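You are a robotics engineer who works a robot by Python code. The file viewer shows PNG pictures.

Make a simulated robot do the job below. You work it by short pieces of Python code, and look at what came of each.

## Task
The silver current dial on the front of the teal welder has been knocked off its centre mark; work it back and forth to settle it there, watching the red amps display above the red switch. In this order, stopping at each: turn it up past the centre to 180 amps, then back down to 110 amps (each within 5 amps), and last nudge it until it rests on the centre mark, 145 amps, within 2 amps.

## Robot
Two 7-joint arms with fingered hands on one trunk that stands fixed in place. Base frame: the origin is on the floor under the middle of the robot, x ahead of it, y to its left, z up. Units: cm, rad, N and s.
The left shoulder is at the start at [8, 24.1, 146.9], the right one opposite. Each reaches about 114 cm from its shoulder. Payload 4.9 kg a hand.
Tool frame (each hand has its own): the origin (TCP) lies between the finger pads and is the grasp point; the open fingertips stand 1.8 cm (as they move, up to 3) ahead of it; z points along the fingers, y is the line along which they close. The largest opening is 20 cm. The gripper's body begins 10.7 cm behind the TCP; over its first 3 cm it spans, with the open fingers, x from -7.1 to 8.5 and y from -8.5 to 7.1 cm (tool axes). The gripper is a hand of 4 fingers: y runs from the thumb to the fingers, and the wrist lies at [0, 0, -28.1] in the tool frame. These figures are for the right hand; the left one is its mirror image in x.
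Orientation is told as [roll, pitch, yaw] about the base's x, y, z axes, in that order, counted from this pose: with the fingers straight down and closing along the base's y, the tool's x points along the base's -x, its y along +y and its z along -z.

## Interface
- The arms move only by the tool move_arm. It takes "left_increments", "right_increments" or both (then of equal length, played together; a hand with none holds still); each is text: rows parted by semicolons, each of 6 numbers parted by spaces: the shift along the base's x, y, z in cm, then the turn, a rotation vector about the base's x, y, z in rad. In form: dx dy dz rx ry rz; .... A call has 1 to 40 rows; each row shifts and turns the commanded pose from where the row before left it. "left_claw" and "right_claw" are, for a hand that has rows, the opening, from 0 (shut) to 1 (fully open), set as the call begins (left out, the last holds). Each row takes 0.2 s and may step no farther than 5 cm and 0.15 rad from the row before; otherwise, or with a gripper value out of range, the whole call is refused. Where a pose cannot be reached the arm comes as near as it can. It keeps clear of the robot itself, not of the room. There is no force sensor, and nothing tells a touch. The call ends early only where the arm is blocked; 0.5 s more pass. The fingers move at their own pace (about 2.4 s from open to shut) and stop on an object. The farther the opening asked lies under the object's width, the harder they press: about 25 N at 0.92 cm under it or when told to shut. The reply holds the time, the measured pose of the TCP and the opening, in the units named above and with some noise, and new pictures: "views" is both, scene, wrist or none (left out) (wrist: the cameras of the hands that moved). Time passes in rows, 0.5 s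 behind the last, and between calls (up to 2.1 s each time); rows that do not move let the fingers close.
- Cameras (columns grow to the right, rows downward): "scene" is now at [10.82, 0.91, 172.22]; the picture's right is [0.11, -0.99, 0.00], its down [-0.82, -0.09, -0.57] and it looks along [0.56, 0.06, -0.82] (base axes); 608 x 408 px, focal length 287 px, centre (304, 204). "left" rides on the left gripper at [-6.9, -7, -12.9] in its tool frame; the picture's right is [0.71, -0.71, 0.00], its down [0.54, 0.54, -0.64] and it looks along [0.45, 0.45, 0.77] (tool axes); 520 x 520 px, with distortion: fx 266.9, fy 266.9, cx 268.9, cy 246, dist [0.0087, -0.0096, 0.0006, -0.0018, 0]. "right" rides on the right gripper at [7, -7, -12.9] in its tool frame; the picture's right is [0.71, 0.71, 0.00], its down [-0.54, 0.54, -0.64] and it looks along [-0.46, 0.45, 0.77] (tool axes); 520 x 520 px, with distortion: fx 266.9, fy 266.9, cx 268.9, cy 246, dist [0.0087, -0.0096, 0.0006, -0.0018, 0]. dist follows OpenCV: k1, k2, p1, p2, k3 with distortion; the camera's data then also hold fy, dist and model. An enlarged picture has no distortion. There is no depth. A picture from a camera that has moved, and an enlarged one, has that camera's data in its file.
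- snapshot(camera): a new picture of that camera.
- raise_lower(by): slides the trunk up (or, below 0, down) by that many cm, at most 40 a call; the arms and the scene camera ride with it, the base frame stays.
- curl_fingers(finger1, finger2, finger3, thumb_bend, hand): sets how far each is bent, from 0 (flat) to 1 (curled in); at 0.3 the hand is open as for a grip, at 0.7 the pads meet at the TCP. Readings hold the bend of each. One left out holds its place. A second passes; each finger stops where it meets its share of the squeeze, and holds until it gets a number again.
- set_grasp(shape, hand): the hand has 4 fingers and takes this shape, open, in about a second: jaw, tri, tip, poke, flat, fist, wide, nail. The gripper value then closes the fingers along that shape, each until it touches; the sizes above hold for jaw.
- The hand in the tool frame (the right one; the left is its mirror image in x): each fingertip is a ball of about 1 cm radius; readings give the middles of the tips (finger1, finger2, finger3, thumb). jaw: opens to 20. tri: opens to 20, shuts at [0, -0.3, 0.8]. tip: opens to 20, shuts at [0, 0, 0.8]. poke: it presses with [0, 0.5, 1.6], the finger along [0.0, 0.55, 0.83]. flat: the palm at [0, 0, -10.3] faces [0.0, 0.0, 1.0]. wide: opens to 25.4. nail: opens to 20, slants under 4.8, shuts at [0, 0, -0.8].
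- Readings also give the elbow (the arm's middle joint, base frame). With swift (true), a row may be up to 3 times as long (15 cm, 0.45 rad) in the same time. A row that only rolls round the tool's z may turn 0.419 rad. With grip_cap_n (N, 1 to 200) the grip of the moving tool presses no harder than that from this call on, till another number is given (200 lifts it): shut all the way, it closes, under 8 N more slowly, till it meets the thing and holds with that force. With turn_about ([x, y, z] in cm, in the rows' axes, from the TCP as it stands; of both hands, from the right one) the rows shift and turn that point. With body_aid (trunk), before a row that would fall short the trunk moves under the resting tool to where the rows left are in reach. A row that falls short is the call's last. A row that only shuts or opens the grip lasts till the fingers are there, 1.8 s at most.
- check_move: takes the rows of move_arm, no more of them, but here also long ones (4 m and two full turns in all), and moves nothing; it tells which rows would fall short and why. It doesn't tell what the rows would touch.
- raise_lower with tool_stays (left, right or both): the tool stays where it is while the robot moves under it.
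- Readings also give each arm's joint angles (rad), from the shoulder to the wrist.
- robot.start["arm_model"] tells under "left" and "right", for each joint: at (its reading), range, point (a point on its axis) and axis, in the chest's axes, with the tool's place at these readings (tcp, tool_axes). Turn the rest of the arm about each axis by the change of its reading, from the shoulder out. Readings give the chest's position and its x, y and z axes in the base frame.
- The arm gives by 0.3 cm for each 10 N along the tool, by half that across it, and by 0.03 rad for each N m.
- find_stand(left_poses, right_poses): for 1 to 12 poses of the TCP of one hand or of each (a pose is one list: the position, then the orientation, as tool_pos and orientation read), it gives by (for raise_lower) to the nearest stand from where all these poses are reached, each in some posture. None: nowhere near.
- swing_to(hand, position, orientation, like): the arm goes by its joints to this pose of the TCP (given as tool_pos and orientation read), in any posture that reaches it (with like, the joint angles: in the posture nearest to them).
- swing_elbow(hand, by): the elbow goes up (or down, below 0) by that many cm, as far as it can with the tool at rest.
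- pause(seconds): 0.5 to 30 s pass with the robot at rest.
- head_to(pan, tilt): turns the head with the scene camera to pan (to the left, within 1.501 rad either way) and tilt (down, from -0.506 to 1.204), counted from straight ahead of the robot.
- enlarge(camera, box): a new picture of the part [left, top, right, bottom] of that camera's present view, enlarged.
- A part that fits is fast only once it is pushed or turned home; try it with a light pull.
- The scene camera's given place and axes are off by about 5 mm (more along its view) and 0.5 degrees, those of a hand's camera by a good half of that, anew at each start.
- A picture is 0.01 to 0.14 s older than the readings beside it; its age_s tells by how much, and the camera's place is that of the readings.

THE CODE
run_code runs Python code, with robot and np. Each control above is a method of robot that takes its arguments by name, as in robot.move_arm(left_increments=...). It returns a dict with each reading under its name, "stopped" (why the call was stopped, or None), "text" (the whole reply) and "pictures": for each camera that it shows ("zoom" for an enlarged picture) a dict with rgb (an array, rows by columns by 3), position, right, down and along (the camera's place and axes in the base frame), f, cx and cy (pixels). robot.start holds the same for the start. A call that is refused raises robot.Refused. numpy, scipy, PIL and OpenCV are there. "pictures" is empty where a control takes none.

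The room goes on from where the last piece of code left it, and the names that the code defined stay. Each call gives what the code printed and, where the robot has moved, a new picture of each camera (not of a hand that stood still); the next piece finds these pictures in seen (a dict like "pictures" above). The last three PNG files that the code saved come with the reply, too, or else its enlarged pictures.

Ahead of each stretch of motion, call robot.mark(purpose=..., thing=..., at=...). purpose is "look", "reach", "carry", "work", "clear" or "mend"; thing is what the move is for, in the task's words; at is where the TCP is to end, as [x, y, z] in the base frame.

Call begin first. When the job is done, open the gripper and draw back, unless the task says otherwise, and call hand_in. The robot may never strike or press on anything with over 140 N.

Request:
begin()

```text
The code runs in /workdir/runs/start0.
time_s: 0.0
left_tool_pos: [53.32, 34.53, 87.48]
left_orientation: [0.001, 0.002, 0.0]
left_gripper_width: 19.97
left_shape: jaw
left_bend: [0.3, 0.3, 0.3, 0.3]
left_fingertips: [[-11.03, -0.08, 0.82], [-0.03, 10.96, 0.8], [10.94, -0.06, 0.78], [-0.06, -11.01, 0.86]]
left_joint angles: [0.134, 0.063, 0.096, 1.932, -0.007, -1.991, 1.339]
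left_elbow: [14.68, 25.43, 102.31]
right_tool_pos: [49.47, -5.75, 83.61]
right_orientation: [0.0, 0.002, -0.001]
right_gripper_width: 20.01
right_shape: jaw
right_bend: [0.3, 0.3, 0.3, 0.3]
right_fingertips: [[10.82, -0.02, 0.8], [0.07, 10.91, 0.78], [-10.95, 0.02, 0.82], [0.05, -10.98, 0.82]]
right_joint angles: [-0.309, 0.01, -0.112, 1.892, 0.0, -1.901, -1.15]
right_elbow: [12.28, -22.39, 102.31]
trunk travel left (down, up): [-48.7, 35.3]
chest position: [0.3, 0.08, 146.96]
chest axes: [[1.0, 0.0, -0.0028], [0.0, 1.0, -0.0007], [0.0028, 0.0007, 1.0]]
head pan, tilt: [0.106, 0.963]
at 0 s; pictures: scene, right, left
```

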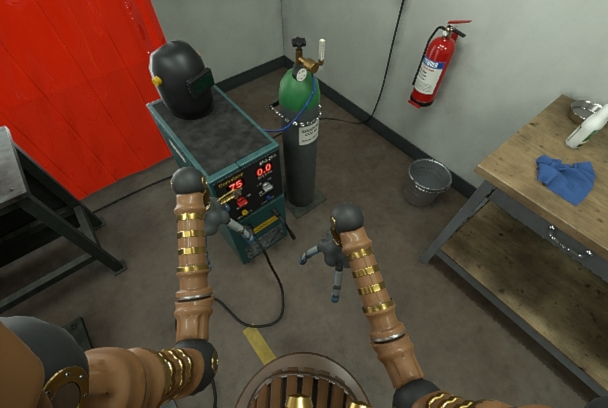

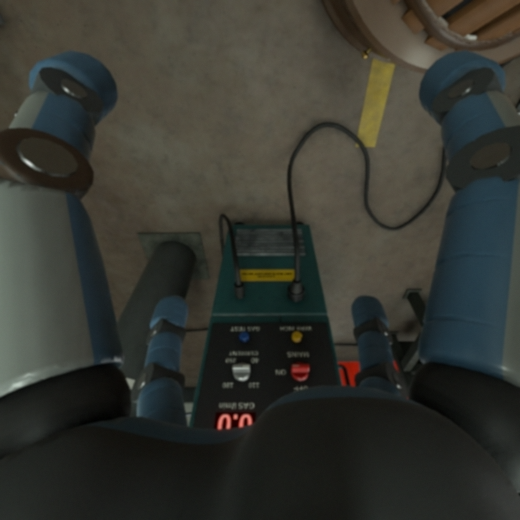

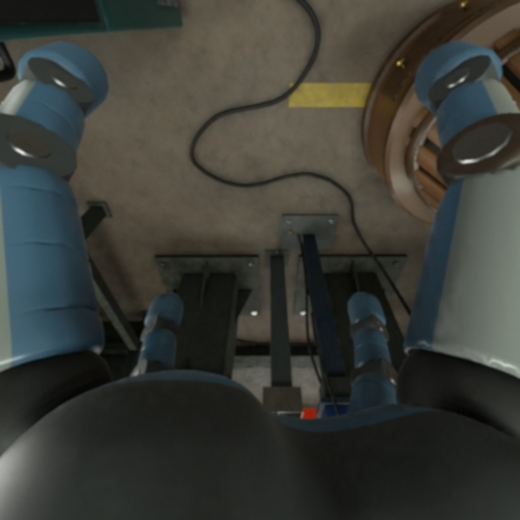

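```python
from PIL import Image
import json
print({k:(v if k not in('pictures','text') else None) for k,v in robot.start.items()})
for k,p in robot.start['pictures'].items():
    print(k,{a:b for a,b in p.items() if a!='rgb'})
z1=robot.enlarge(camera='scene',box=[200,145,300,245])
z2=robot.enlarge(camera='right',box=[190,300,350,440])
for z in (z1,z2):
    p=z['pictures']['zoom'];print({a:b for a,b in p.items() if a!='rgb'},p['rgb'].shape)
```

```text
{'stopped': None, 'text': None, 'time_s': 0.0, 'left_tool_pos': [53.32, 34.53, 87.48], 'left_orientation': [0.001, 0.002, 0.0], 'left_gripper_width': 19.97, 'left_shape': 'jaw', 'left_bend': [0.3, 0.3, 0.3, 0.3], 'left_fingertips': [[-11.03, -0.08, 0.82], [-0.03, 10.96, 0.8], [10.94, -0.06, 0.78], [-0.06, -11.01, 0.86]], 'left_joint angles': [0.134, 0.063, 0.096, 1.932, -0.007, -1.991, 1.339], 'left_elbow': [14.68, 25.43, 102.31], 'right_tool_pos': [49.47, -5.75, 83.61], 'right_orientation': [0.0, 0.002, -0.001], 'right_gripper_width': 20.01, 'right_shape': 'jaw', 'right_bend': [0.3, 0.3, 0.3, 0.3], 'right_fingertips': [[10.82, -0.02, 0.8], [0.07, 10.91, 0.78], [-10.95, 0.02, 0.82], [0.05, -10.98, 0.82]], 'right_joint angles': [-0.309, 0.01, -0.112, 1.892, 0.0, -1.901, -1.15], 'right_elbow': [12.28, -22.39, 102.31], 'trunk travel left (down, up)': [-48.7, 35.3], 'chest position': [0.3, 0.08, 146.96], 'chest axes': [[1.0, 0.0, -0.0028], [0.0, 1.0, -0.0007], [0.0028, 0.0007, 1.0]], 'head pan, tilt': [0.106, 0.963], 'pictures': None, 'arm_model': {'left': {'at': [0.13404, 0.06248, 0.09634, 1.93156, -0.00611, -1.99194, 1.33814], 'range': [[-1.8675, 1.8675], [-1.15192, 2.16421], [-2.56563, 2.56563], [0.03491, 2.56563], [-2.86234, 2.86234], [-2.00713, 2.00713], [-3.00197, 3.00197]], 'point': [[7.56, 23.98, 11.08], [7.59, 23.99,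 0.05], [8.46, 24.11, -13.34], [14.51, 25.34, -44.3], [27.88, 28.49, -42.62], [52.75, 34.39, -31.02], [52.79, 34.39, -38.02]], 'axis': [[-0.0028, -0.0007, 1.0], [0.1337, -0.991, -0.0003], [-0.0647, -0.009, 0.9979], [0.2282, -0.9736, 0.006], [-0.8861, -0.2102, -0.4131], [0.2306, -0.973, 0.0004], [-0.0046, -0.0007, 1.0]], 'slides': [False, False, False, False, False, False, False], 'tcp': [52.88, 34.41, -59.09], 'tool_axes': [[-1.0, 0.0, -0.0046], [0.0, 1.0, 0.0007], [0.0046, 0.0007, -1.0]]}, 'right': {'at': [-0.30927, 0.01047, -0.11153, 1.89264, 0.00035, -1.90154, -1.14982], 'range': [[-1.8675, 1.8675], [-1.15192, 2.16421], [-2.56563, 2.56563], [0.03491, 2.56563], [-2.86234, 2.86234], [-2.00713, 2.00713], [-3.00197, 3.00197]], 'point': [[7.56, -24.2, 11.05], [7.59, -24.2, 0.02], [7.76, -24.14, -13.4], [11.94, -22.33, -44.64], [24.57, -16.68, -44.21], [48.76, -5.83, -34.98], [48.79, -5.83, -41.98]], 'axis': [[0.0028, 0.0007, -1.0], [0.3044, -0.9526, 0.0002], [0.0128, 0.0039, -0.9999], [0.4085, -0.9127, 0.0017], [0.8617, 0.3863, 0.3289], [0.4087, -0.9127, 0.0013], [0.0045, 0.0006, -1.0]], 'slides': [False, False, False, False, False, False, False], 'tcp': [48.89, -5.82, -63.05], 'tool_axes': [[-1.0, 0.0, -0.0045], [0.0, 1.0, 0.0006], [0.0045, 0.0006, -1.0]]}}}
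scene {'position': array([ 10.82,   0.91, 172.22]), 'right': array([ 1.071e-01, -9.942e-01,  4.000e-04]), 'down': array([-0.8185, -0.0884, -0.5677]), 'along': array([ 0.5645,  0.0605, -0.8232]), 'f': 286.8, 'cx': 304.0, 'cy': 204.0, 'age_s': 0.119}
right {'position': array([ 42.33, -12.63,  96.39]), 'right': array([-7.077e-01,  7.065e-01,  6.000e-04]), 'down': array([0.5414, 0.5415, 0.6432]), 'along': array([ 0.4541,  0.4555, -0.7657]), 'f': 266.9, 'cx': 268.9, 'cy': 246.0, 'fy': 266.9, 'dist': array([ 0.0087, -0.0096,  0.0006, -0.0018,  0.    ]), 'model': 'radial', 'age_s': 0.131}
left {'position': array([ 60.39,  27.52, 100.38]), 'right': array([-7.077e-01, -7.065e-01,  6.000e-04]), 'down': array([-0.5412,  0.5427,  0.6423]), 'along': array([-0.4541,  0.4542, -0.7664]), 'f': 266.9, 'cx': 268.9, 'cy': 246.0, 'fy': 266.9, 'dist': array([ 0.0087, -0.0096,  0.0006, -0.0018,  0.    ]), 'model': 'radial', 'age_s': 0.137}
{'position': array([ 10.82,   0.91, 172.22]), 'right': array([ 1.071e-01, -9.942e-01,  4.000e-04]), 'down': array([-0.8185, -0.0884, -0.5677]), 'along': array([ 0.5645,  0.0605, -0.8232]), 'f': 1170.0, 'cx': 524.3, 'cy': 240.7, 'age_s': 0.119} (408, 608, 3)
{'position': array([ 42.33, -12.63,  96.39]), 'right': array([-7.077e-01,  7.065e-01,  6.000e-04]), 'down': array([0.5414, 0.5415, 0.6432]), 'along': array([ 0.4541,  0.4555, -0.7657]), 'f': 867.5, 'cx': 255.6, 'cy': -142.4, 'age_s': 0.131} (520, 520, 3)
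at 0 s; pictures: 002_zoom.png, 003_zoom.png
```

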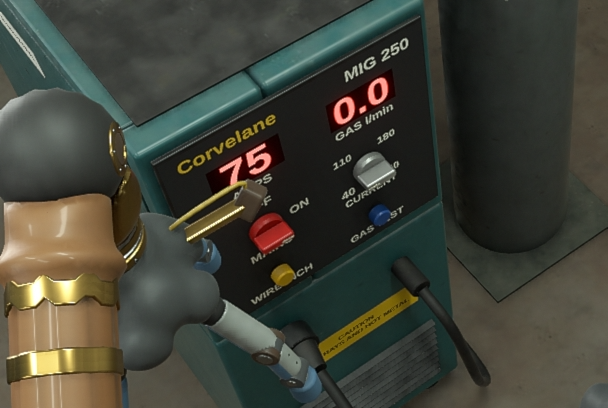

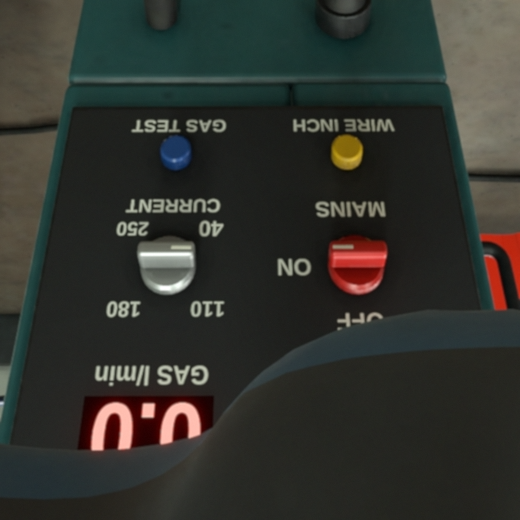

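```python
def meta(p): return {a:b for a,b in p.items() if a!='rgb'}
def save(p,n): Image.fromarray(np.asarray(p['rgb']).astype(np.uint8)).save(n)
A=robot.enlarge(camera='scene',box=[222,150,292,220])['pictures']['zoom']
B=robot.enlarge(camera='right',box=[200,330,286,416])['pictures']['zoom']
C=robot.enlarge(camera='scene',box=[243,170,287,204])['pictures']['zoom']
for p,n in((A,'A'),(B,'B'),(C,'C')):
    print(meta(p),p['rgb'].shape)
    im=Image.fromarray(p['rgb']);im=im.resize((im.width*2,im.height*2),Image.LANCZOS);im.save(n+'.png')
```

```text
{'position': array([ 10.82,   0.91, 172.22]), 'right': array([ 1.071e-01, -9.942e-01,  4.000e-04]), 'down': array([-0.8185, -0.0884, -0.5677]), 'along': array([ 0.5645,  0.0605, -0.8232]), 'f': 1671.4, 'cx': 577.9, 'cy': 314.7, 'age_s': 0.119} (408, 608, 3)
{'position': array([ 42.33, -12.63,  96.39]), 'right': array([-7.077e-01,  7.065e-01,  6.000e-04]), 'down': array([0.5414, 0.5415, 0.6432]), 'along': array([ 0.4541,  0.4555, -0.7657]), 'f': 1615.6, 'cx': 415.6, 'cy': -506.9, 'age_s': 0.131} (520, 520, 3)
{'position': array([ 10.82,   0.91, 172.22]), 'right': array([ 1.071e-01, -9.942e-01,  4.000e-04]), 'down': array([-0.8185, -0.0884, -0.5677]), 'along': array([ 0.5645,  0.0605, -0.8232]), 'f': 3441.1, 'cx': 772.0, 'cy': 408.0, 'age_s': 0.119} (408, 608, 3)
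at 0 s; pictures: A.png, B.png, C.png
```

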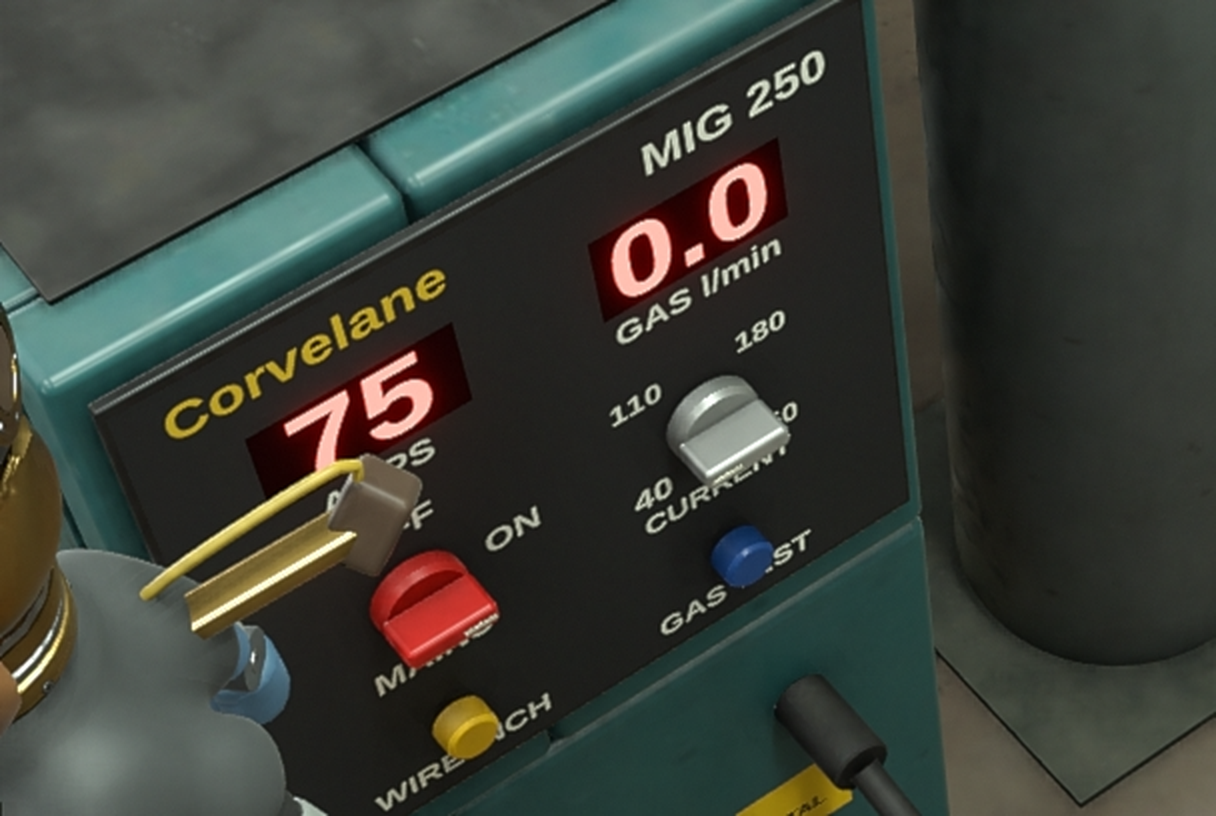

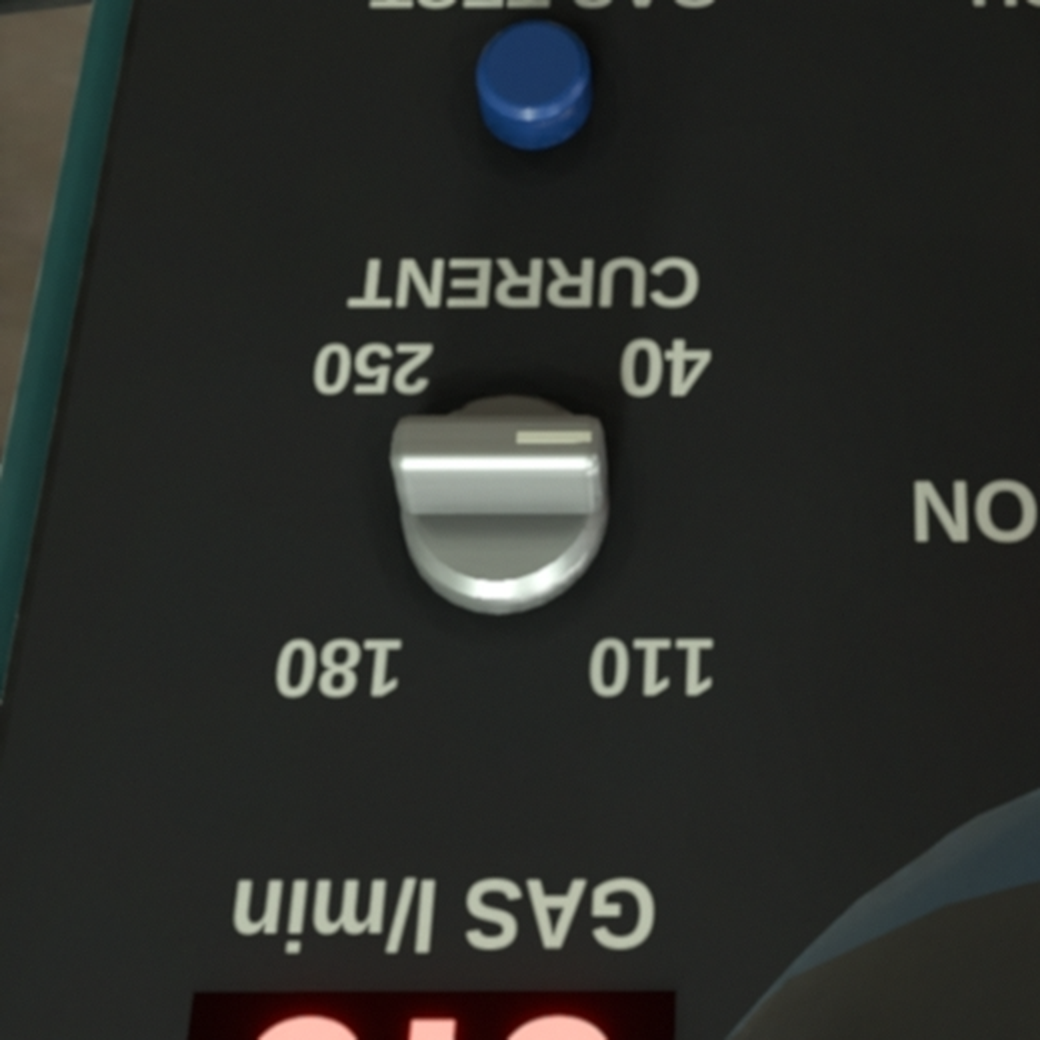

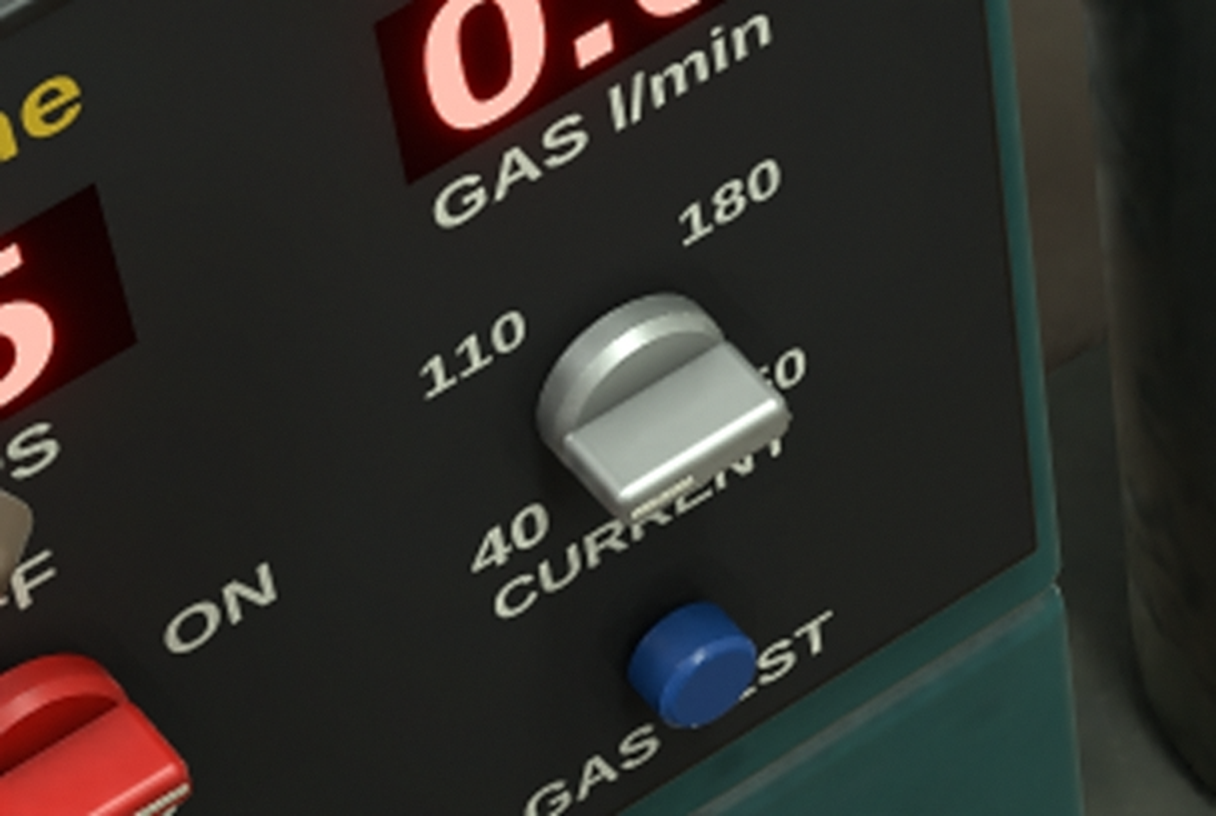

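```python
from scipy.spatial.transform import Rotation as Rot
np.set_printoptions(precision=3,suppress=True)
def ray(p,u,v,s=1):
    u=(u+0.5)/s-0.5 if s!=1 else u; v=(v+0.5)/s-0.5 if s!=1 else v
    d=p['along']+p['right']*(u-p['cx'])/p['f']+p['down']*(v-p['cy'])/p['f']
    return np.array(p['position']),d/np.linalg.norm(d)
def tri(*rs):
    M=np.zeros((3,3));b=np.zeros(3)
    for o,d in rs:
        P=np.eye(3)-np.outer(d,d);M+=P;b+=P@o
    x=np.linalg.solve(M,b)
    return x,[round(float(np.linalg.norm(np.cross(x-o,d))),2) for o,d in rs]
Z2=z2['pictures']['zoom']
pts={'110':(ray(A,636,405,2),ray(B,651,667,2)),
'180':(ray(A,760,331,2),ray(B,339,668,2)),
'40':(ray(A,654,494,2),ray(B,665,367,2)),
'gBL':(ray(A,605,321,2),ray(B,675,992,2)),
'gBR':(ray(A,787,214,2),ray(B,194,993,2)),
'ON':(ray(A,513,529,2),ray(Z2,294,267)),
'pBR':(ray(A,909,501,2),ray(Z2,73,107)),
'blue':(ray(A,748,560,2),ray(B,533,68,2)),
'yel':(ray(A,471,733,2),ray(Z2,347,149)),
'mark':(ray(C,662,497,2),ray(B,553,437,2)),
}
P={}
for k,r in pts.items():
    P[k],e=tri(*r);print(k,P[k],e)
X=np.array([P[k] for k in['110','180','40','gBL','gBR','ON','pBR']])
c=X.mean(0);u,s,vt=np.linalg.svd(X-c);print(c,vt[2],s)
for k in P: print(k,(P[k]-c)@vt[2])
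print(P['yel']-P['blue'],P['gBL']-P['gBR'])
```

```text
110 [89.175 29.603 70.277] [0.07, 0.07]
180 [93.317 25.462 70.306] [0.04, 0.04]
40 [89.184 29.635 64.483] [0.04, 0.04]
gBL [88.744 30.021 75.744] [0.01, 0.01]
gBR [94.747 24.151 75.727] [0.01, 0.01]
ON [84.852 33.993 67.358] [0.06, 0.06]
pBR [97.669 21.162 53.966] [0.06, 0.06]
blue [90.485 26.653 58.544] [0.01, 0.01]
yel [80.773 36.224 58.66 ] [0.08, 0.08]
mark [88.35  26.151 67.375] [0.07, 0.07]
[91.098 27.718 68.266] [-0.706 -0.708  0.   ] [19.941 12.954  0.079]
110 0.023438273842916815
180 0.03134184415334073
40 -0.006166731490268435
gBL 0.03220505137533016
gBR -0.0502118491555981
ON -0.03272881501721431
pBR 0.002122226291507718
blue 1.1864209682892117
yel 1.2670181943034304
mark 3.0503056648422278
[-9.712  9.571  0.116] [-6.003  5.87   0.017]
at 0 s; pictures: none, as the robot has not moved
```

```python
a=np.array([0.706,0.708,0.]);a/=np.linalg.norm(a);Zv=np.array([0,0,1.]);l=np.cross(Zv,a)
K0=(P['110']+P['180'])/2;K0[2]=67.38;K0-=a*((K0-c)@a)
def pc(x): d=x-K0; return np.array([d@l,d[2],-d@a])   # left, up, out
def onplane(r,h):
    o,d=r;t=((K0-a*h-o)@a)/(d@a);return o+t*d
def onz(r,z):
    o,d=r;return o+d*(z-o[2])/d[2]
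print('K0',K0)
for k in P: print(k,pc(P[k]))
for n,(u,v) in dict(tl=(398,416),tr=(602,416),l=(392,450),r=(606,450),hl=(500,463),mark=(553,437)).items(): print(n,pc(onplane(ray(B,u,v,2),3.0)))
for h in (0.55,0.6,0.7):
    print('bar root',h,pc(onz(ray(B,500,514,2),K0[2]+h)),pc(onz(ray(C,645,385,2),K0[2]+h)))
print('skirt',pc(onplane(ray(B,497,613,2),0)),pc(onplane(ray(B,497,580,2),1.0)),pc(onplane(ray(B,510,395,2),1.0)))
Z1=z1['pictures']['zoom']
print('conn L',*tri(ray(Z1,325,380),ray(Z2,343,8)))
print('conn R',*tri(ray(Z1,421,284),ray(Z2,161,8)))
R0=np.diag([-1.,1,-1])
def Rtool(phi):  # phi: roll about a, 0 = tool y up
    y=Zv;z=a;x=np.cross(y,z)
    return Rot.from_rotvec(a*phi).as_matrix()@np.column_stack([x,y,z])
def rpy(R): return Rot.from_matrix(R@R0.T).as_euler('xyz')
def Rof(o): return Rot.from_euler('xyz',o).as_matrix()@R0
G=K0-a*3.5
for ph0 in (0,-180):
    poses=[list(G)+list(rpy(Rtool(np.radians(ph0+d)))) for d in (0,45,90,140)]+[list(G-a*10)+list(rpy(Rtool(np.radians(ph0))))]
    r=robot.find_stand(right_poses=[[float(x) for x in p] for p in poses]);print(ph0,r['text'])
```

```text
K0 [91.265 27.552 67.38 ]
110 [2.929 2.897 0.023]
180 [-2.929  2.926  0.031]
40 [ 2.945 -2.897 -0.006]
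gBL [3.529 8.364 0.032]
gBR [-4.866  8.347 -0.051]
ON [ 9.089 -0.022 -0.033]
pBR [ -9.046 -13.414   0.003]
blue [-0.082 -8.836  1.187]
yel [13.553 -8.72   1.267]
mark [ 1.076 -0.005  3.05 ]
tl [-1.947 -0.404  3.   ]
tr [ 1.912 -0.4    3.   ]
l [-1.993  0.246  3.   ]
r [2.022 0.249 3.   ]
hl [0.052 0.493 3.   ]
mark [1.011 0.001 3.   ]
bar root 0.55 [-0.073  0.55   1.058] [0.05  0.55  1.028]
bar root 0.6 [-0.062  0.6    1.166] [0.068 0.6   1.064]
bar root 0.7 [-0.039  0.7    1.384] [0.105 0.7   1.135]
skirt [-0.093  1.932  0.   ] [-0.039  1.758  1.   ] [-0.064 -1.802  1.   ]
conn L [73.7   30.498 50.806] [1.6, 1.6]
conn R [88.036 22.112 48.316] [0.2, 0.2]
solution.py:74: UserWarning: Gimbal lock detected. Setting third angle to zero since it is not possible to uniquely determine all angles.
0 by: -40.0
-180 by: -40.0
at 0 s; pictures: scene
```

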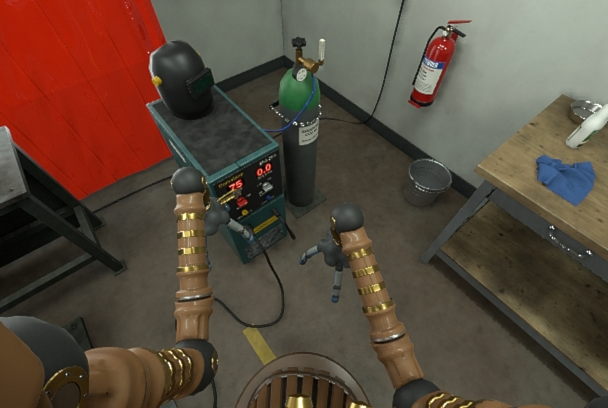

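```python
AM=robot.start['arm_model']['right']
q0=np.array(AM['at']);rng=np.array(AM['range'])
def fk(q,dz=0):
    R=np.eye(3);t=np.zeros(3);ax=[];ps=[]
    for i in range(7):
        p=np.array(AM['point'][i]);w=np.array(AM['axis'][i]);w=w/np.linalg.norm(w)
        ax.append(R@w);ps.append(R@p+t)
        Ri=Rot.from_rotvec(w*(q[i]-q0[i])).as_matrix()
        t=t+R@(p-Ri@p);R=R@Ri
    off=np.array([0.3,0.08,146.96+dz])
    pos=R@np.array(AM['tcp'])+t
    J=np.array([np.r_[np.cross(ax[i],pos-ps[i]),ax[i]*30] for i in range(7)]).T
    return pos+off,R@np.array(AM['tool_axes']).T,J,ps[3]+off
def ik(q,p,R,dz):
    q=q.copy()
    for _ in range(60):
        pp,RR,J,e=fk(q,dz)
        er=np.r_[p-pp,Rot.from_matrix(R@RR.T).as_rotvec()*30]
        if np.linalg.norm(er)<1e-3:break
        q+=J.T@np.linalg.solve(J@J.T+0.5*np.eye(6),er)
    return q,np.linalg.norm(er),e
for dz in(-35,-40):
  for ph0 in(0,-180):
    ps,Rs,_,_=fk(q0,dz);Re=Rtool(np.radians(ph0));pe=G-a*8
    rv=Rot.from_matrix(Re@Rs.T).as_rotvec();ws=ps-Rs[:,2]*28.1;we=pe-a*28.1
    q=q0.copy();print('dz',dz,'ph',ph0,'angle',np.linalg.norm(rv))
    for s in np.linspace(0,1,21)[1:]:
        R=Rot.from_rotvec(rv*s).as_matrix()@Rs;p=ws+(we-ws)*s+R[:,2]*28.1
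        q,er,e=ik(q,p,R,dz)
        if round(s*20)%5==0:print(' ',p,q,round(er,2),e)
    for d in np.linspace(8,0,9): q,er,e=ik(q,G-a*d,Re,dz)
    print('  G',q,er,e)
    for d in np.linspace(0,140,15): q,er,e=ik(q,G,Rtool(np.radians(ph0+d)),dz)
    print('  end',q,er,e)
```

```text
dz -35 ph 0 angle 1.7151459501084056
  [57.68   5.334 48.747] [-0.319  0.083 -0.103  1.75   0.255 -1.515 -0.965] 0.0 [ 15.307 -21.228  67.781]
  [66.834 13.989 52.615] [-0.339  0.161 -0.083  1.596  0.479 -1.098 -0.894] 0.0 [ 18.49  -20.026  68.531]
  [75.639 18.898 59.38 ] [-0.361  0.245 -0.059  1.426  0.789 -0.686 -0.977] 0.0 [ 21.837 -18.61   69.647]
  [83.145 19.409 67.38 ] [-0.377  0.341 -0.038  1.233  1.568 -0.374 -1.554] 0.0 [ 25.469 -16.996  71.272]
  G [-0.482  0.557  0.069  0.896  1.834 -0.376 -1.891] 0.0005597834346057344 [ 32.166 -11.757  76.275]
  end [-0.306  0.567 -0.286  0.896  2.16  -0.284  0.422] 0.0002998179393759023 [ 33.737 -14.721  76.476]
dz -35 ph -180 angle 2.5916391976191555
  [65.318 -6.535 49.621] [-0.296  0.083 -0.127  1.75  -0.248 -1.435 -1.611] 0.0 [ 15.339 -21.3    67.782]
  [78.486 -1.228 55.206] [-0.267  0.162 -0.166  1.596 -0.33  -0.899 -1.99 ] 0.0 [ 18.688 -20.457  68.541]
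  [84.801  8.566 62.427] [-0.167  0.254 -0.306  1.426 -0.133 -0.374 -2.53 ] 0.0 [ 22.662 -20.35   69.737]
  [83.145 19.409 67.38 ] [ 0.293  0.551 -1.181  1.233  0.392  0.093 -3.024] 0.0 [ 32.807 -27.582  74.779]
  G [-0.008  0.703 -1.019  0.896  0.456  0.213 -3.001] 0.0002847733394282371 [ 38.53  -20.313  79.368]
  end [ 0.071  0.86  -1.442  0.896  1.233  0.351 -0.99 ] 0.00031660444077901263 [ 42.422 -22.413  83.32 ]
dz -40 ph 0 angle 1.7151459501084056
  [57.68   5.334 44.997] [-0.32   0.088 -0.102  1.774  0.255 -1.544 -0.958] 0.0 [ 15.515 -21.156  62.821]
  [66.834 13.989 50.115] [-0.341  0.167 -0.08   1.648  0.467 -1.151 -0.865] 0.0 [ 18.756 -19.921  63.607]
  [75.639 18.898 58.13 ] [-0.365  0.249 -0.052  1.511  0.72  -0.752 -0.887] 0.0 [ 21.985 -18.508  64.71 ]
  [83.145 19.409 67.38 ] [-0.365  0.337 -0.053  1.36   1.269 -0.39  -1.227] 0.0 [ 25.382 -17.209  66.197]
  G [-0.424  0.533 -0.043  1.056  1.53  -0.326 -1.504] 0.0008351544606129388 [ 31.89  -13.119  70.649]
  end [-0.467  0.533  0.034  1.056  1.496 -0.35   0.934] 0.0005586673822415404 [ 31.54  -12.382  70.65 ]
dz -40 ph -180 angle 2.5916391976191555
  [65.318 -6.535 45.871] [-0.296  0.088 -0.128  1.774 -0.247 -1.464 -1.618] 0.0 [ 15.551 -21.237  62.822]
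  [78.486 -1.228 52.706] [-0.265  0.169 -0.168  1.648 -0.314 -0.955 -2.014] 0.0 [ 18.974 -20.397  63.619]
  [84.801  8.566 61.177] [-0.171  0.258 -0.296  1.511 -0.097 -0.462 -2.57 ] 0.0 [ 22.824 -20.299  64.798]
  [83.145 19.409 67.38 ] [ 0.319  0.545 -1.146  1.36   0.646 -0.033 -3.294] 0.0 [ 32.581 -28.23   69.695]
  G [ 0.059  0.705 -1.041  1.056  0.695  0.087 -3.239] 0.0002953879315368331 [ 38.728 -22.325  74.382]
  end [ 0.139  0.857 -1.391  1.056  1.472  0.246 -1.292] 0.0009609265860761249 [ 42.491 -24.793  78.36 ]
at 0 s; pictures: none, as the robot has not moved
```

```python
S=robot.start['pictures']['scene'];RC=robot.start['pictures']['right']
o,d=ray(RC,292,230);nrm=np.cross(d,Zv);nrm/=np.linalg.norm(nrm)
for uv in[(252,238),(262,249),(272,266),(281,288),(283,303)]:
    o2,d2=ray(S,*uv);x=o2+d2*((o-o2)@nrm)/(d2@nrm);print(uv,x,pc(x))
def mj(s): return s*s*(3-2*s)
def path(ps,Rs,pe,Re,n,lead=8):
    rv=Rot.from_matrix(Re@Rs.T).as_rotvec();out=[]
    c1=ps+(pe-ps)*0.3+np.array([0,-2,2.]);c2=pe-a*lead
    for s in np.linspace(0,1,n+1):
        u=mj(s);p=(1-u)**3*ps+3*u*(1-u)**2*c1+3*u*u*(1-u)*c2+u**3*pe
        out.append((p,Rot.from_rotvec(rv*u).as_matrix()@Rs))
    return out
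def rows(pl):
    return '; '.join(' '.join('%.4f'%x for x in np.r_[p1-p0,Rot.from_matrix(R1@Rq.T).as_rotvec()]) for (p0,Rq),(p1,R1) in zip(pl[:-1],pl[1:]))
ps,Rs,_,_=fk(q0,-40);pl=path(ps,Rs,G-a*7,Rtool(0),20)
Lp=np.array([53.32,34.53,47.48]);Lpts=[Lp+np.array(x) for x in[(0,-11,0),(11,0,0),(-11,0,0),(7,-7,13),(0,-9,6),(0,0,14),(0,0,28)]]
q=q0.copy()
for p,R in pl:
    q,er,e=ik(q,p,R,-40)
    hp=[p+R@np.array(x) for x in[(15.6,0,-2),(-15.6,0,-2),(0,11,1),(0,-11,1),(7,-7,-13),(0,0,2)]]
    print(p,q,'left',round(min(np.linalg.norm(h-x) for h in hp for x in Lpts),1),'panel',round(min(pc(h)[2] for h in hp),1))
```

```text
(252, 238) [78.175 35.528 38.34 ] [ 14.901 -29.04    3.595]
(262, 249) [73.865 29.738 35.398] [ 13.864 -31.982  10.738]
(272, 266) [70.389 25.067 22.196] [ 13.028 -45.184  16.501]
(281, 288) [67.725 21.488 -5.866] [ 12.387 -73.246  20.915]
(283, 303) [ 68.508  22.54  -42.267] [  12.576 -109.647   19.617]
[49.19 -5.74 43.91] [-0.309  0.01  -0.112  1.893  0.    -1.902 -1.15 ] left 19.3 panel 42.3
[49.417 -5.613 44.107] [-0.307  0.012 -0.109  1.896  0.009 -1.898 -1.147] left 19.0 panel 42.1
[50.082 -5.236 44.682] [-0.301  0.017 -0.103  1.904  0.034 -1.887 -1.138] left 18.3 panel 41.6
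[51.171 -4.599 45.613] [-0.293  0.026 -0.094  1.914  0.073 -1.868 -1.123] left 17.3 panel 40.7
[52.677 -3.682 46.883] [-0.283  0.039 -0.082  1.924  0.124 -1.841 -1.102] left 16.2 panel 39.5
[54.585 -2.472 48.467] [-0.273  0.058 -0.068  1.93   0.185 -1.805 -1.073] left 15.5 panel 37.9
[56.865 -0.971 50.323] [-0.265  0.082 -0.055  1.929  0.252 -1.756 -1.039] left 15.7 panel 36.0
[59.462  0.802 52.392] [-0.26   0.109 -0.041  1.919  0.321 -1.692 -1.   ] left 16.6 panel 33.0
[62.301  2.804 54.596] [-0.26   0.139 -0.028  1.9    0.388 -1.612 -0.959] left 15.5 panel 29.7
[65.284  4.971 56.843] [-0.264  0.168 -0.016  1.87   0.452 -1.515 -0.921] left 15.4 panel 26.4
[68.302  7.223 59.035] [-0.274  0.197 -0.006  1.831  0.51  -1.402 -0.887] left 14.3 panel 23.2
[71.24   9.474 61.076] [-0.288  0.224  0.003  1.783  0.565 -1.276 -0.862] left 12.7 panel 20.2
[73.99  11.636 62.881] [-0.306  0.248  0.01   1.728  0.619 -1.14  -0.847] left 9.7 panel 17.5
[76.463 13.63  64.387] [-0.327  0.27   0.016  1.667  0.675 -1.    -0.845] left 7.7 panel 15.2
[78.589 15.394 65.56 ] [-0.348  0.29   0.02   1.602  0.739 -0.861 -0.861] left 7.6 panel 13.3
[80.334 16.885 66.399] [-0.368  0.308  0.022  1.537  0.816 -0.73  -0.898] left 8.7 panel 11.8
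[81.692 18.084 66.934] [-0.384  0.324  0.019  1.473  0.911 -0.613 -0.959] left 10.2 panel 10.8
[82.683 18.991 67.225] [-0.394  0.338  0.012  1.416  1.025 -0.518 -1.043] left 11.5 panel 10.1
[83.347 19.62  67.346] [-0.4    0.349  0.003  1.369  1.145 -0.448 -1.14 ] left 12.5 panel 9.2
[83.726 19.992 67.378] [-0.404  0.357 -0.003  1.338  1.243 -0.407 -1.223] left 13.0 panel 8.7
[83.851 20.117 67.38 ] [-0.407  0.359 -0.004  1.327  1.282 -0.393 -1.258] left 13.2 panel 8.5
at 0 s; pictures: none, as the robot has not moved
```

```python
robot.mark(purpose='reach',thing='silver current dial',at=[float(x) for x in G])
r=robot.raise_lower(by=-40);print(r['stopped'])
r=robot.set_grasp(shape='tip',hand='right');print(r['text'])
```

```text
None
time_s: 6.4
left_tool_pos: [53.41, 34.47, 47.44]
left_orientation: [-0.001, 0.002, 0.0]
left_gripper_width: 19.97
left_shape: jaw
left_bend: [0.3, 0.3, 0.3, 0.3]
left_fingertips: [[-11.03, -0.08, 0.82], [-0.03, 10.96, 0.8], [10.94, -0.06, 0.78], [-0.06, -11.01, 0.86]]
left_joint angles: [0.141, 0.065, 0.089, 1.929, -0.005, -1.993, 1.34]
left_elbow: [14.69, 25.27, 62.82]
right_tool_pos: [49.26, -5.79, 43.56]
right_orientation: [-0.001, 0.002, -0.001]
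right_gripper_width: 20.01
right_shape: tip
right_bend: [0.0, 0.3, 0.0, 0.3]
right_fingertips: [[14.18, -0.02, -0.99], [0.07, 10.91, 0.78], [-14.21, 0.04, -1.02], [0.05, -10.98, 0.82]]
right_joint angles: [-0.351, 0.012, -0.068, 1.89, 0.0, -1.902, -1.15]
right_elbow: [12.41, -22.05, 61.89]
trunk travel left (down, up): [-8.7, 75.3]
chest position: [0.32, 0.01, 106.94]
chest axes: [[1.0, 0.0, -0.0028], [0.0, 1.0, -0.0007], [0.0028, 0.0007, 1.0]]
head pan, tilt: [0.106, 0.963]
at 6 s; pictures: scene, right, left
```

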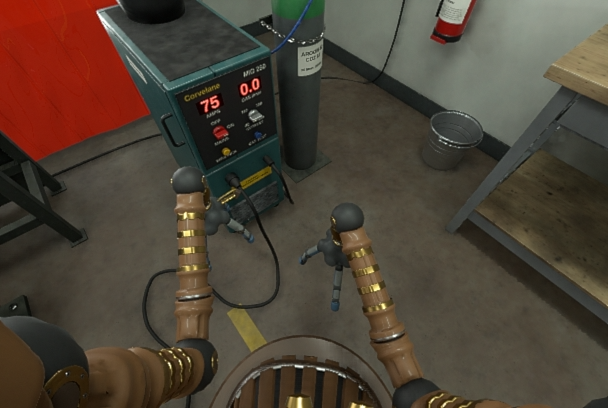

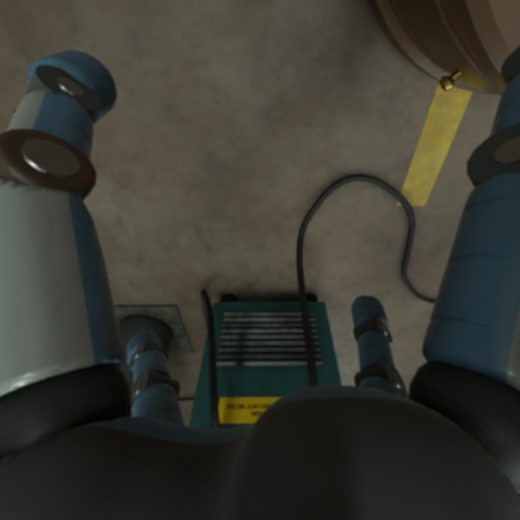

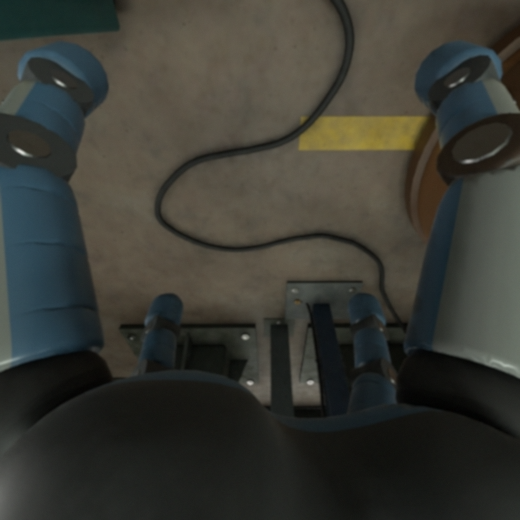

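```python
ps=np.array(r['right_tool_pos']);Rs=Rof(r['right_orientation'])
def path(ps,Rs,pe,Re,n):
    rv=Rot.from_matrix(Re@Rs.T).as_rotvec();out=[]
    c1=ps+(pe-ps)*0.3+np.array([1,-4,4.]);c2=pe-a*9-l*4+Zv*2
    for s in np.linspace(0,1,n+1):
        u=mj(s);p=(1-u)**3*ps+3*u*(1-u)**2*c1+3*u*u*(1-u)*c2+u**3*pe
        out.append((p,Rot.from_rotvec(rv*u).as_matrix()@Rs))
    return out
pl=path(ps,Rs,K0-a*8.5,Rtool(0),20)
print(min(np.linalg.norm(p+R@np.array([14.6,0,-1.4])-x) for p,R in pl for x in Lpts))
rw=rows(pl)
ck=robot.check_move(right_increments=rw);print(ck['text'])
```

```text
10.20658392609989
every row is in reach
right fingertips at the last pose, as now bent (base frame): [[74.5, 30.9, 67.4], [85.8, 22.1, 78.4], [94.6, 10.8, 67.5], [85.8, 22.1, 56.5]]
at 6 s; pictures: scene
```

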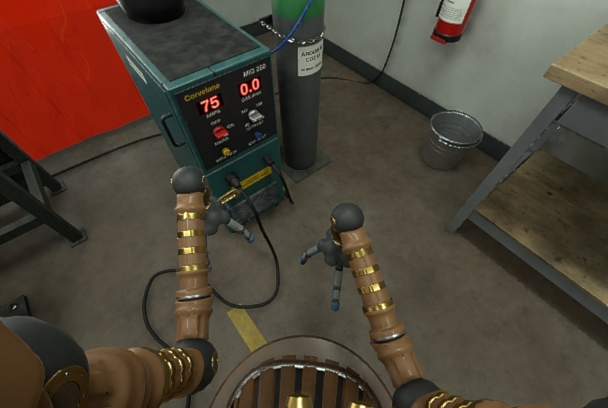

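```python
r=robot.move_arm(right_increments=rw,right_claw=0.16,views='both');print(r['text'])
cmd_p,cmd_R=pl[-1]
def st(r):
    p=np.array(r['right_tool_pos']);R=Rof(r['right_orientation'])
    print('tcp(l,u,out)',pc(p),'rot vs nominal (l,u,a) deg',np.degrees([Rot.from_matrix(R@Rtool(0).T).as_rotvec()@v for v in(l,Zv,a)]),'w',r['right_gripper_width'])
    print('tips',np.array([pc(p+R@np.array(t)) for t in r['right_fingertips']]))
st(r)
```

```text
time_s: 11.3
left_tool_pos: [53.37, 34.51, 47.42]
left_orientation: [-0.001, 0.002, 0.0]
left_gripper_width: 19.97
left_shape: jaw
left_bend: [0.3, 0.3, 0.3, 0.3]
left_fingertips: [[-11.03, -0.08, 0.82], [-0.03, 10.96, 0.8], [10.94, -0.06, 0.78], [-0.06, -11.01, 0.86]]
left_joint angles: [0.141, 0.063, 0.089, 1.932, -0.005, -1.993, 1.339]
left_elbow: [14.84, 25.59, 62.7]
right_tool_pos: [85.25, 21.37, 67.48]
right_orientation: [1.567, 0.001, -0.789]
right_gripper_width: 3.31
right_shape: tip
right_bend: [0.0, 0.64, 0.0, 0.63]
right_fingertips: [[14.61, -0.03, -1.33], [-0.01, 2.55, 0.77], [-14.63, 0.03, -1.28], [0.05, -2.6, 0.81]]
right_joint angles: [-0.463, 0.398, 0.056, 1.286, 1.272, -0.389, -1.276]
right_elbow: [27.18, -14.71, 67.18]
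right joints allow a turn about the tool's z of: [4.538, -1.745]
trunk travel left (down, up): [-8.7, 75.3]
chest position: [0.37, 0.13, 106.92]
chest axes: [[1.0, 0.0, -0.0036], [0.0, 1.0, -0.0011], [0.0036, 0.0011, 1.0]]
head pan, tilt: [0.106, 0.963]
tcp(l,u,out) [-0.105  0.1    8.625] rot vs nominal (l,u,a) deg [ 0.217 -0.287  0.058] w 3.31
tips [[ 14.511   0.09    9.881]
 [ -0.122   2.647   7.845]
 [-14.729   0.12    9.978]
 [ -0.057  -2.503   7.824]]
at 11 s; pictures: scene, right
```

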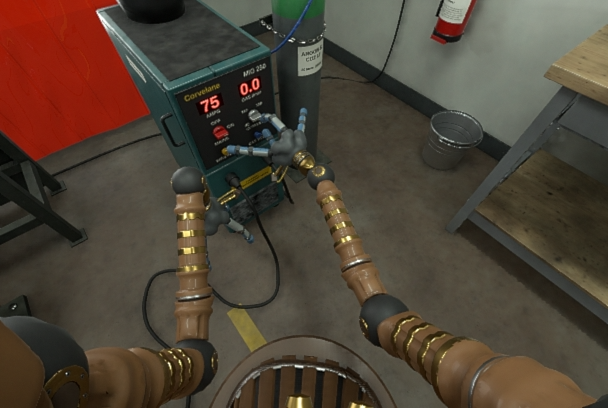

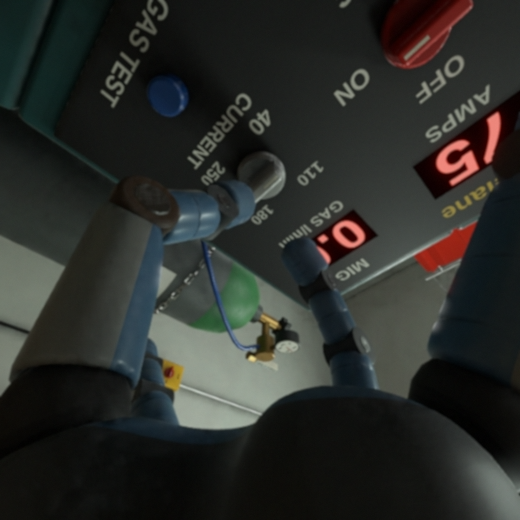

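```python
import cv2
D=robot.enlarge(camera='right',box=[130,50,390,310])['pictures']['zoom']
E=robot.enlarge(camera='scene',box=[190,80,300,170])['pictures']['zoom']
def proj(p,x):
    d=x-p['position'];return np.array([p['cx']+p['f']*(d@p['right'])/(d@p['along']),p['cy']+p['f']*(d@p['down'])/(d@p['along'])])
def W(lf,up,out): return K0+l*lf+Zv*up-a*out
def draw(p,name,s=2,extra=[]):
    im=cv2.resize(np.ascontiguousarray(p['rgb']),None,fx=s,fy=s,interpolation=cv2.INTER_CUBIC)
    for x in list(P.values())+extra:
        u=(proj(p,x)+.5)*s-.5;cv2.circle(im,tuple(int(round(t)) for t in u),3,(0,255,0),-1)
    Image.fromarray(im).save(name)
ex=[W(2*np.cos(t),2*np.sin(t),0) for t in np.linspace(0,6.283,17)]+[W(x,y,3.0) for x in(-2,2) for y in(-.6,.6)]
draw(D,'D.png',extra=ex);draw(E,'E.png',extra=ex)
print(meta(D),meta(E))
```

```text
{'position': array([71.17, 17.36, 60.48]), 'right': array([-0.497,  0.503,  0.707]), 'down': array([-0.074, -0.836,  0.543]), 'along': array([0.865, 0.218, 0.453]), 'f': 532.9, 'cx': 276.5, 'cy': 392.1, 'age_s': 0.134} {'position': array([ 10.82,   0.94, 132.22]), 'right': array([ 0.107, -0.994,  0.001]), 'down': array([-0.819, -0.089, -0.567]), 'along': array([ 0.564,  0.06 , -0.824]), 'f': 1300.0, 'cx': 571.5, 'cy': 562.1, 'age_s': 0.122}
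at 11 s; pictures: D.png, E.png
```

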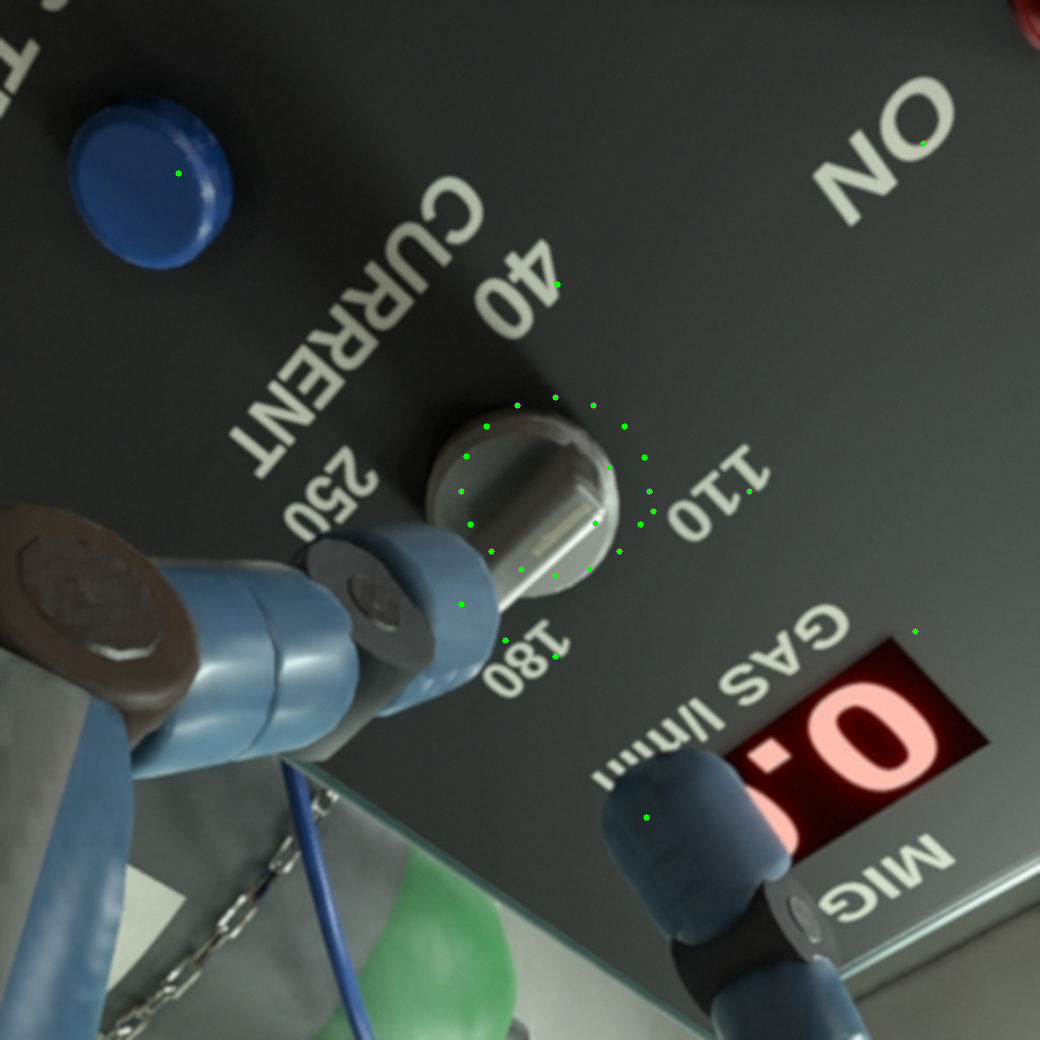

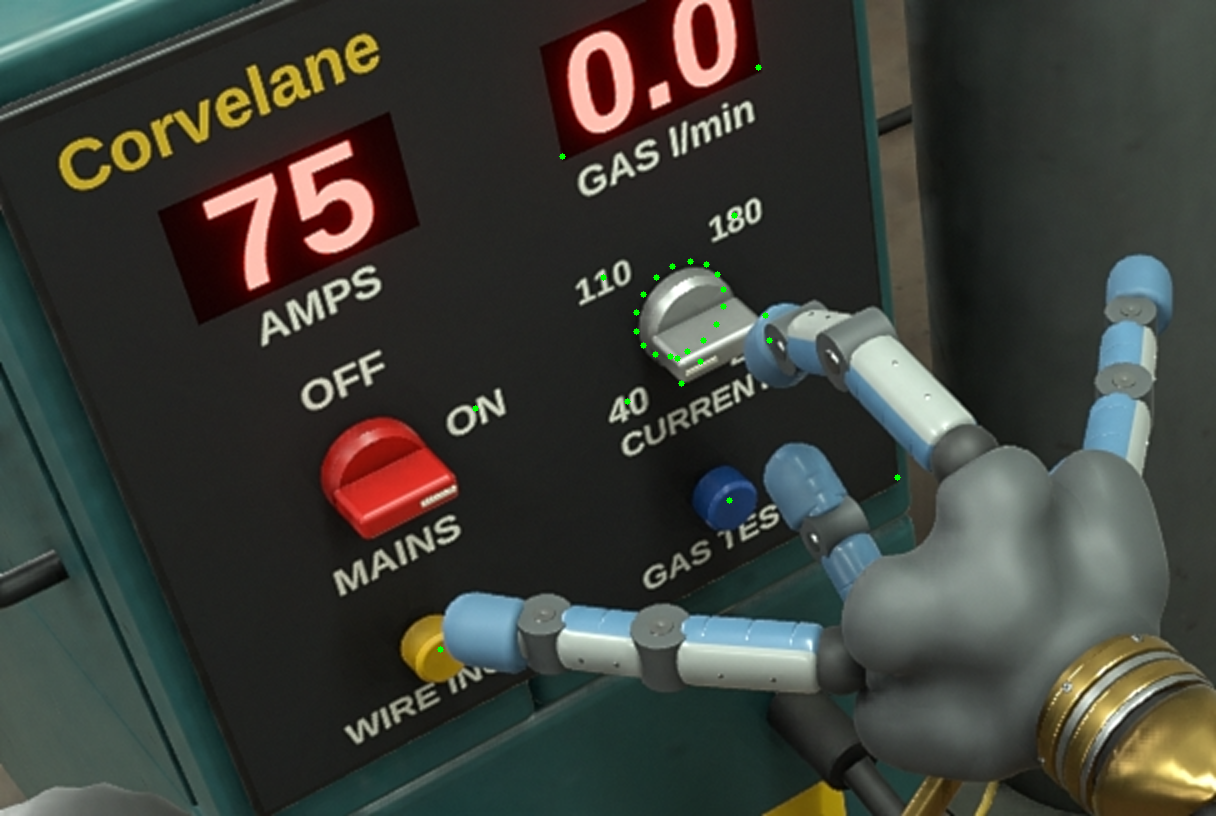

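```python
from scipy.optimize import least_squares
D2=robot.enlarge(camera='right',box=[30,0,520,300])['pictures']['zoom']
E2=robot.enlarge(camera='scene',box=[185,65,290,175])['pictures']['zoom']
sc=30
def rect(p):
    L,U=np.meshgrid(np.arange(20*sc,-11*sc,-1)/sc,np.arange(18*sc,-15*sc,-1)/sc)
    X=K0+L[...,None]*l+U[...,None]*Zv-p['position']
    zz=X@p['along'];mu=p['cx']-.5+p['f']*(X@p['right'])/zz;mv=p['cy']-.5+p['f']*(X@p['down'])/zz
    return cv2.remap(np.ascontiguousarray(p['rgb']),mu.astype('f4'),mv.astype('f4'),cv2.INTER_CUBIC)
views={'A':A,'Z2':Z2,'D2':D2,'E2':E2,'B':B,'D':D}
RR={k:rect(v) for k,v in views.items()}
Image.fromarray(np.vstack([np.hstack([RR['A'],RR['Z2']]),np.hstack([RR['D2'],RR['E2']])])).resize((1240,1320)).save('rect.png')
p=np.array(r['right_tool_pos']);R=Rof(r['right_orientation'])
tips=[p+R@np.array(t) for t in r['right_fingertips']]
for v,n in((D,'D.png'),(E,'E.png')):
    im=cv2.resize(np.ascontiguousarray(v['rgb']),None,fx=2,fy=2,interpolation=cv2.INTER_CUBIC)
    for t in tips:
        u=proj(v,t)*2;rad=2*v['f']/((t-v['position'])@v['along'])
        cv2.circle(im,tuple(int(round(x)) for x in u),int(rad),(0,255,0),1)
    Image.fromarray(im).save(n)
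```

```text
at 11 s; pictures: rect.png, D.png, E.png
```

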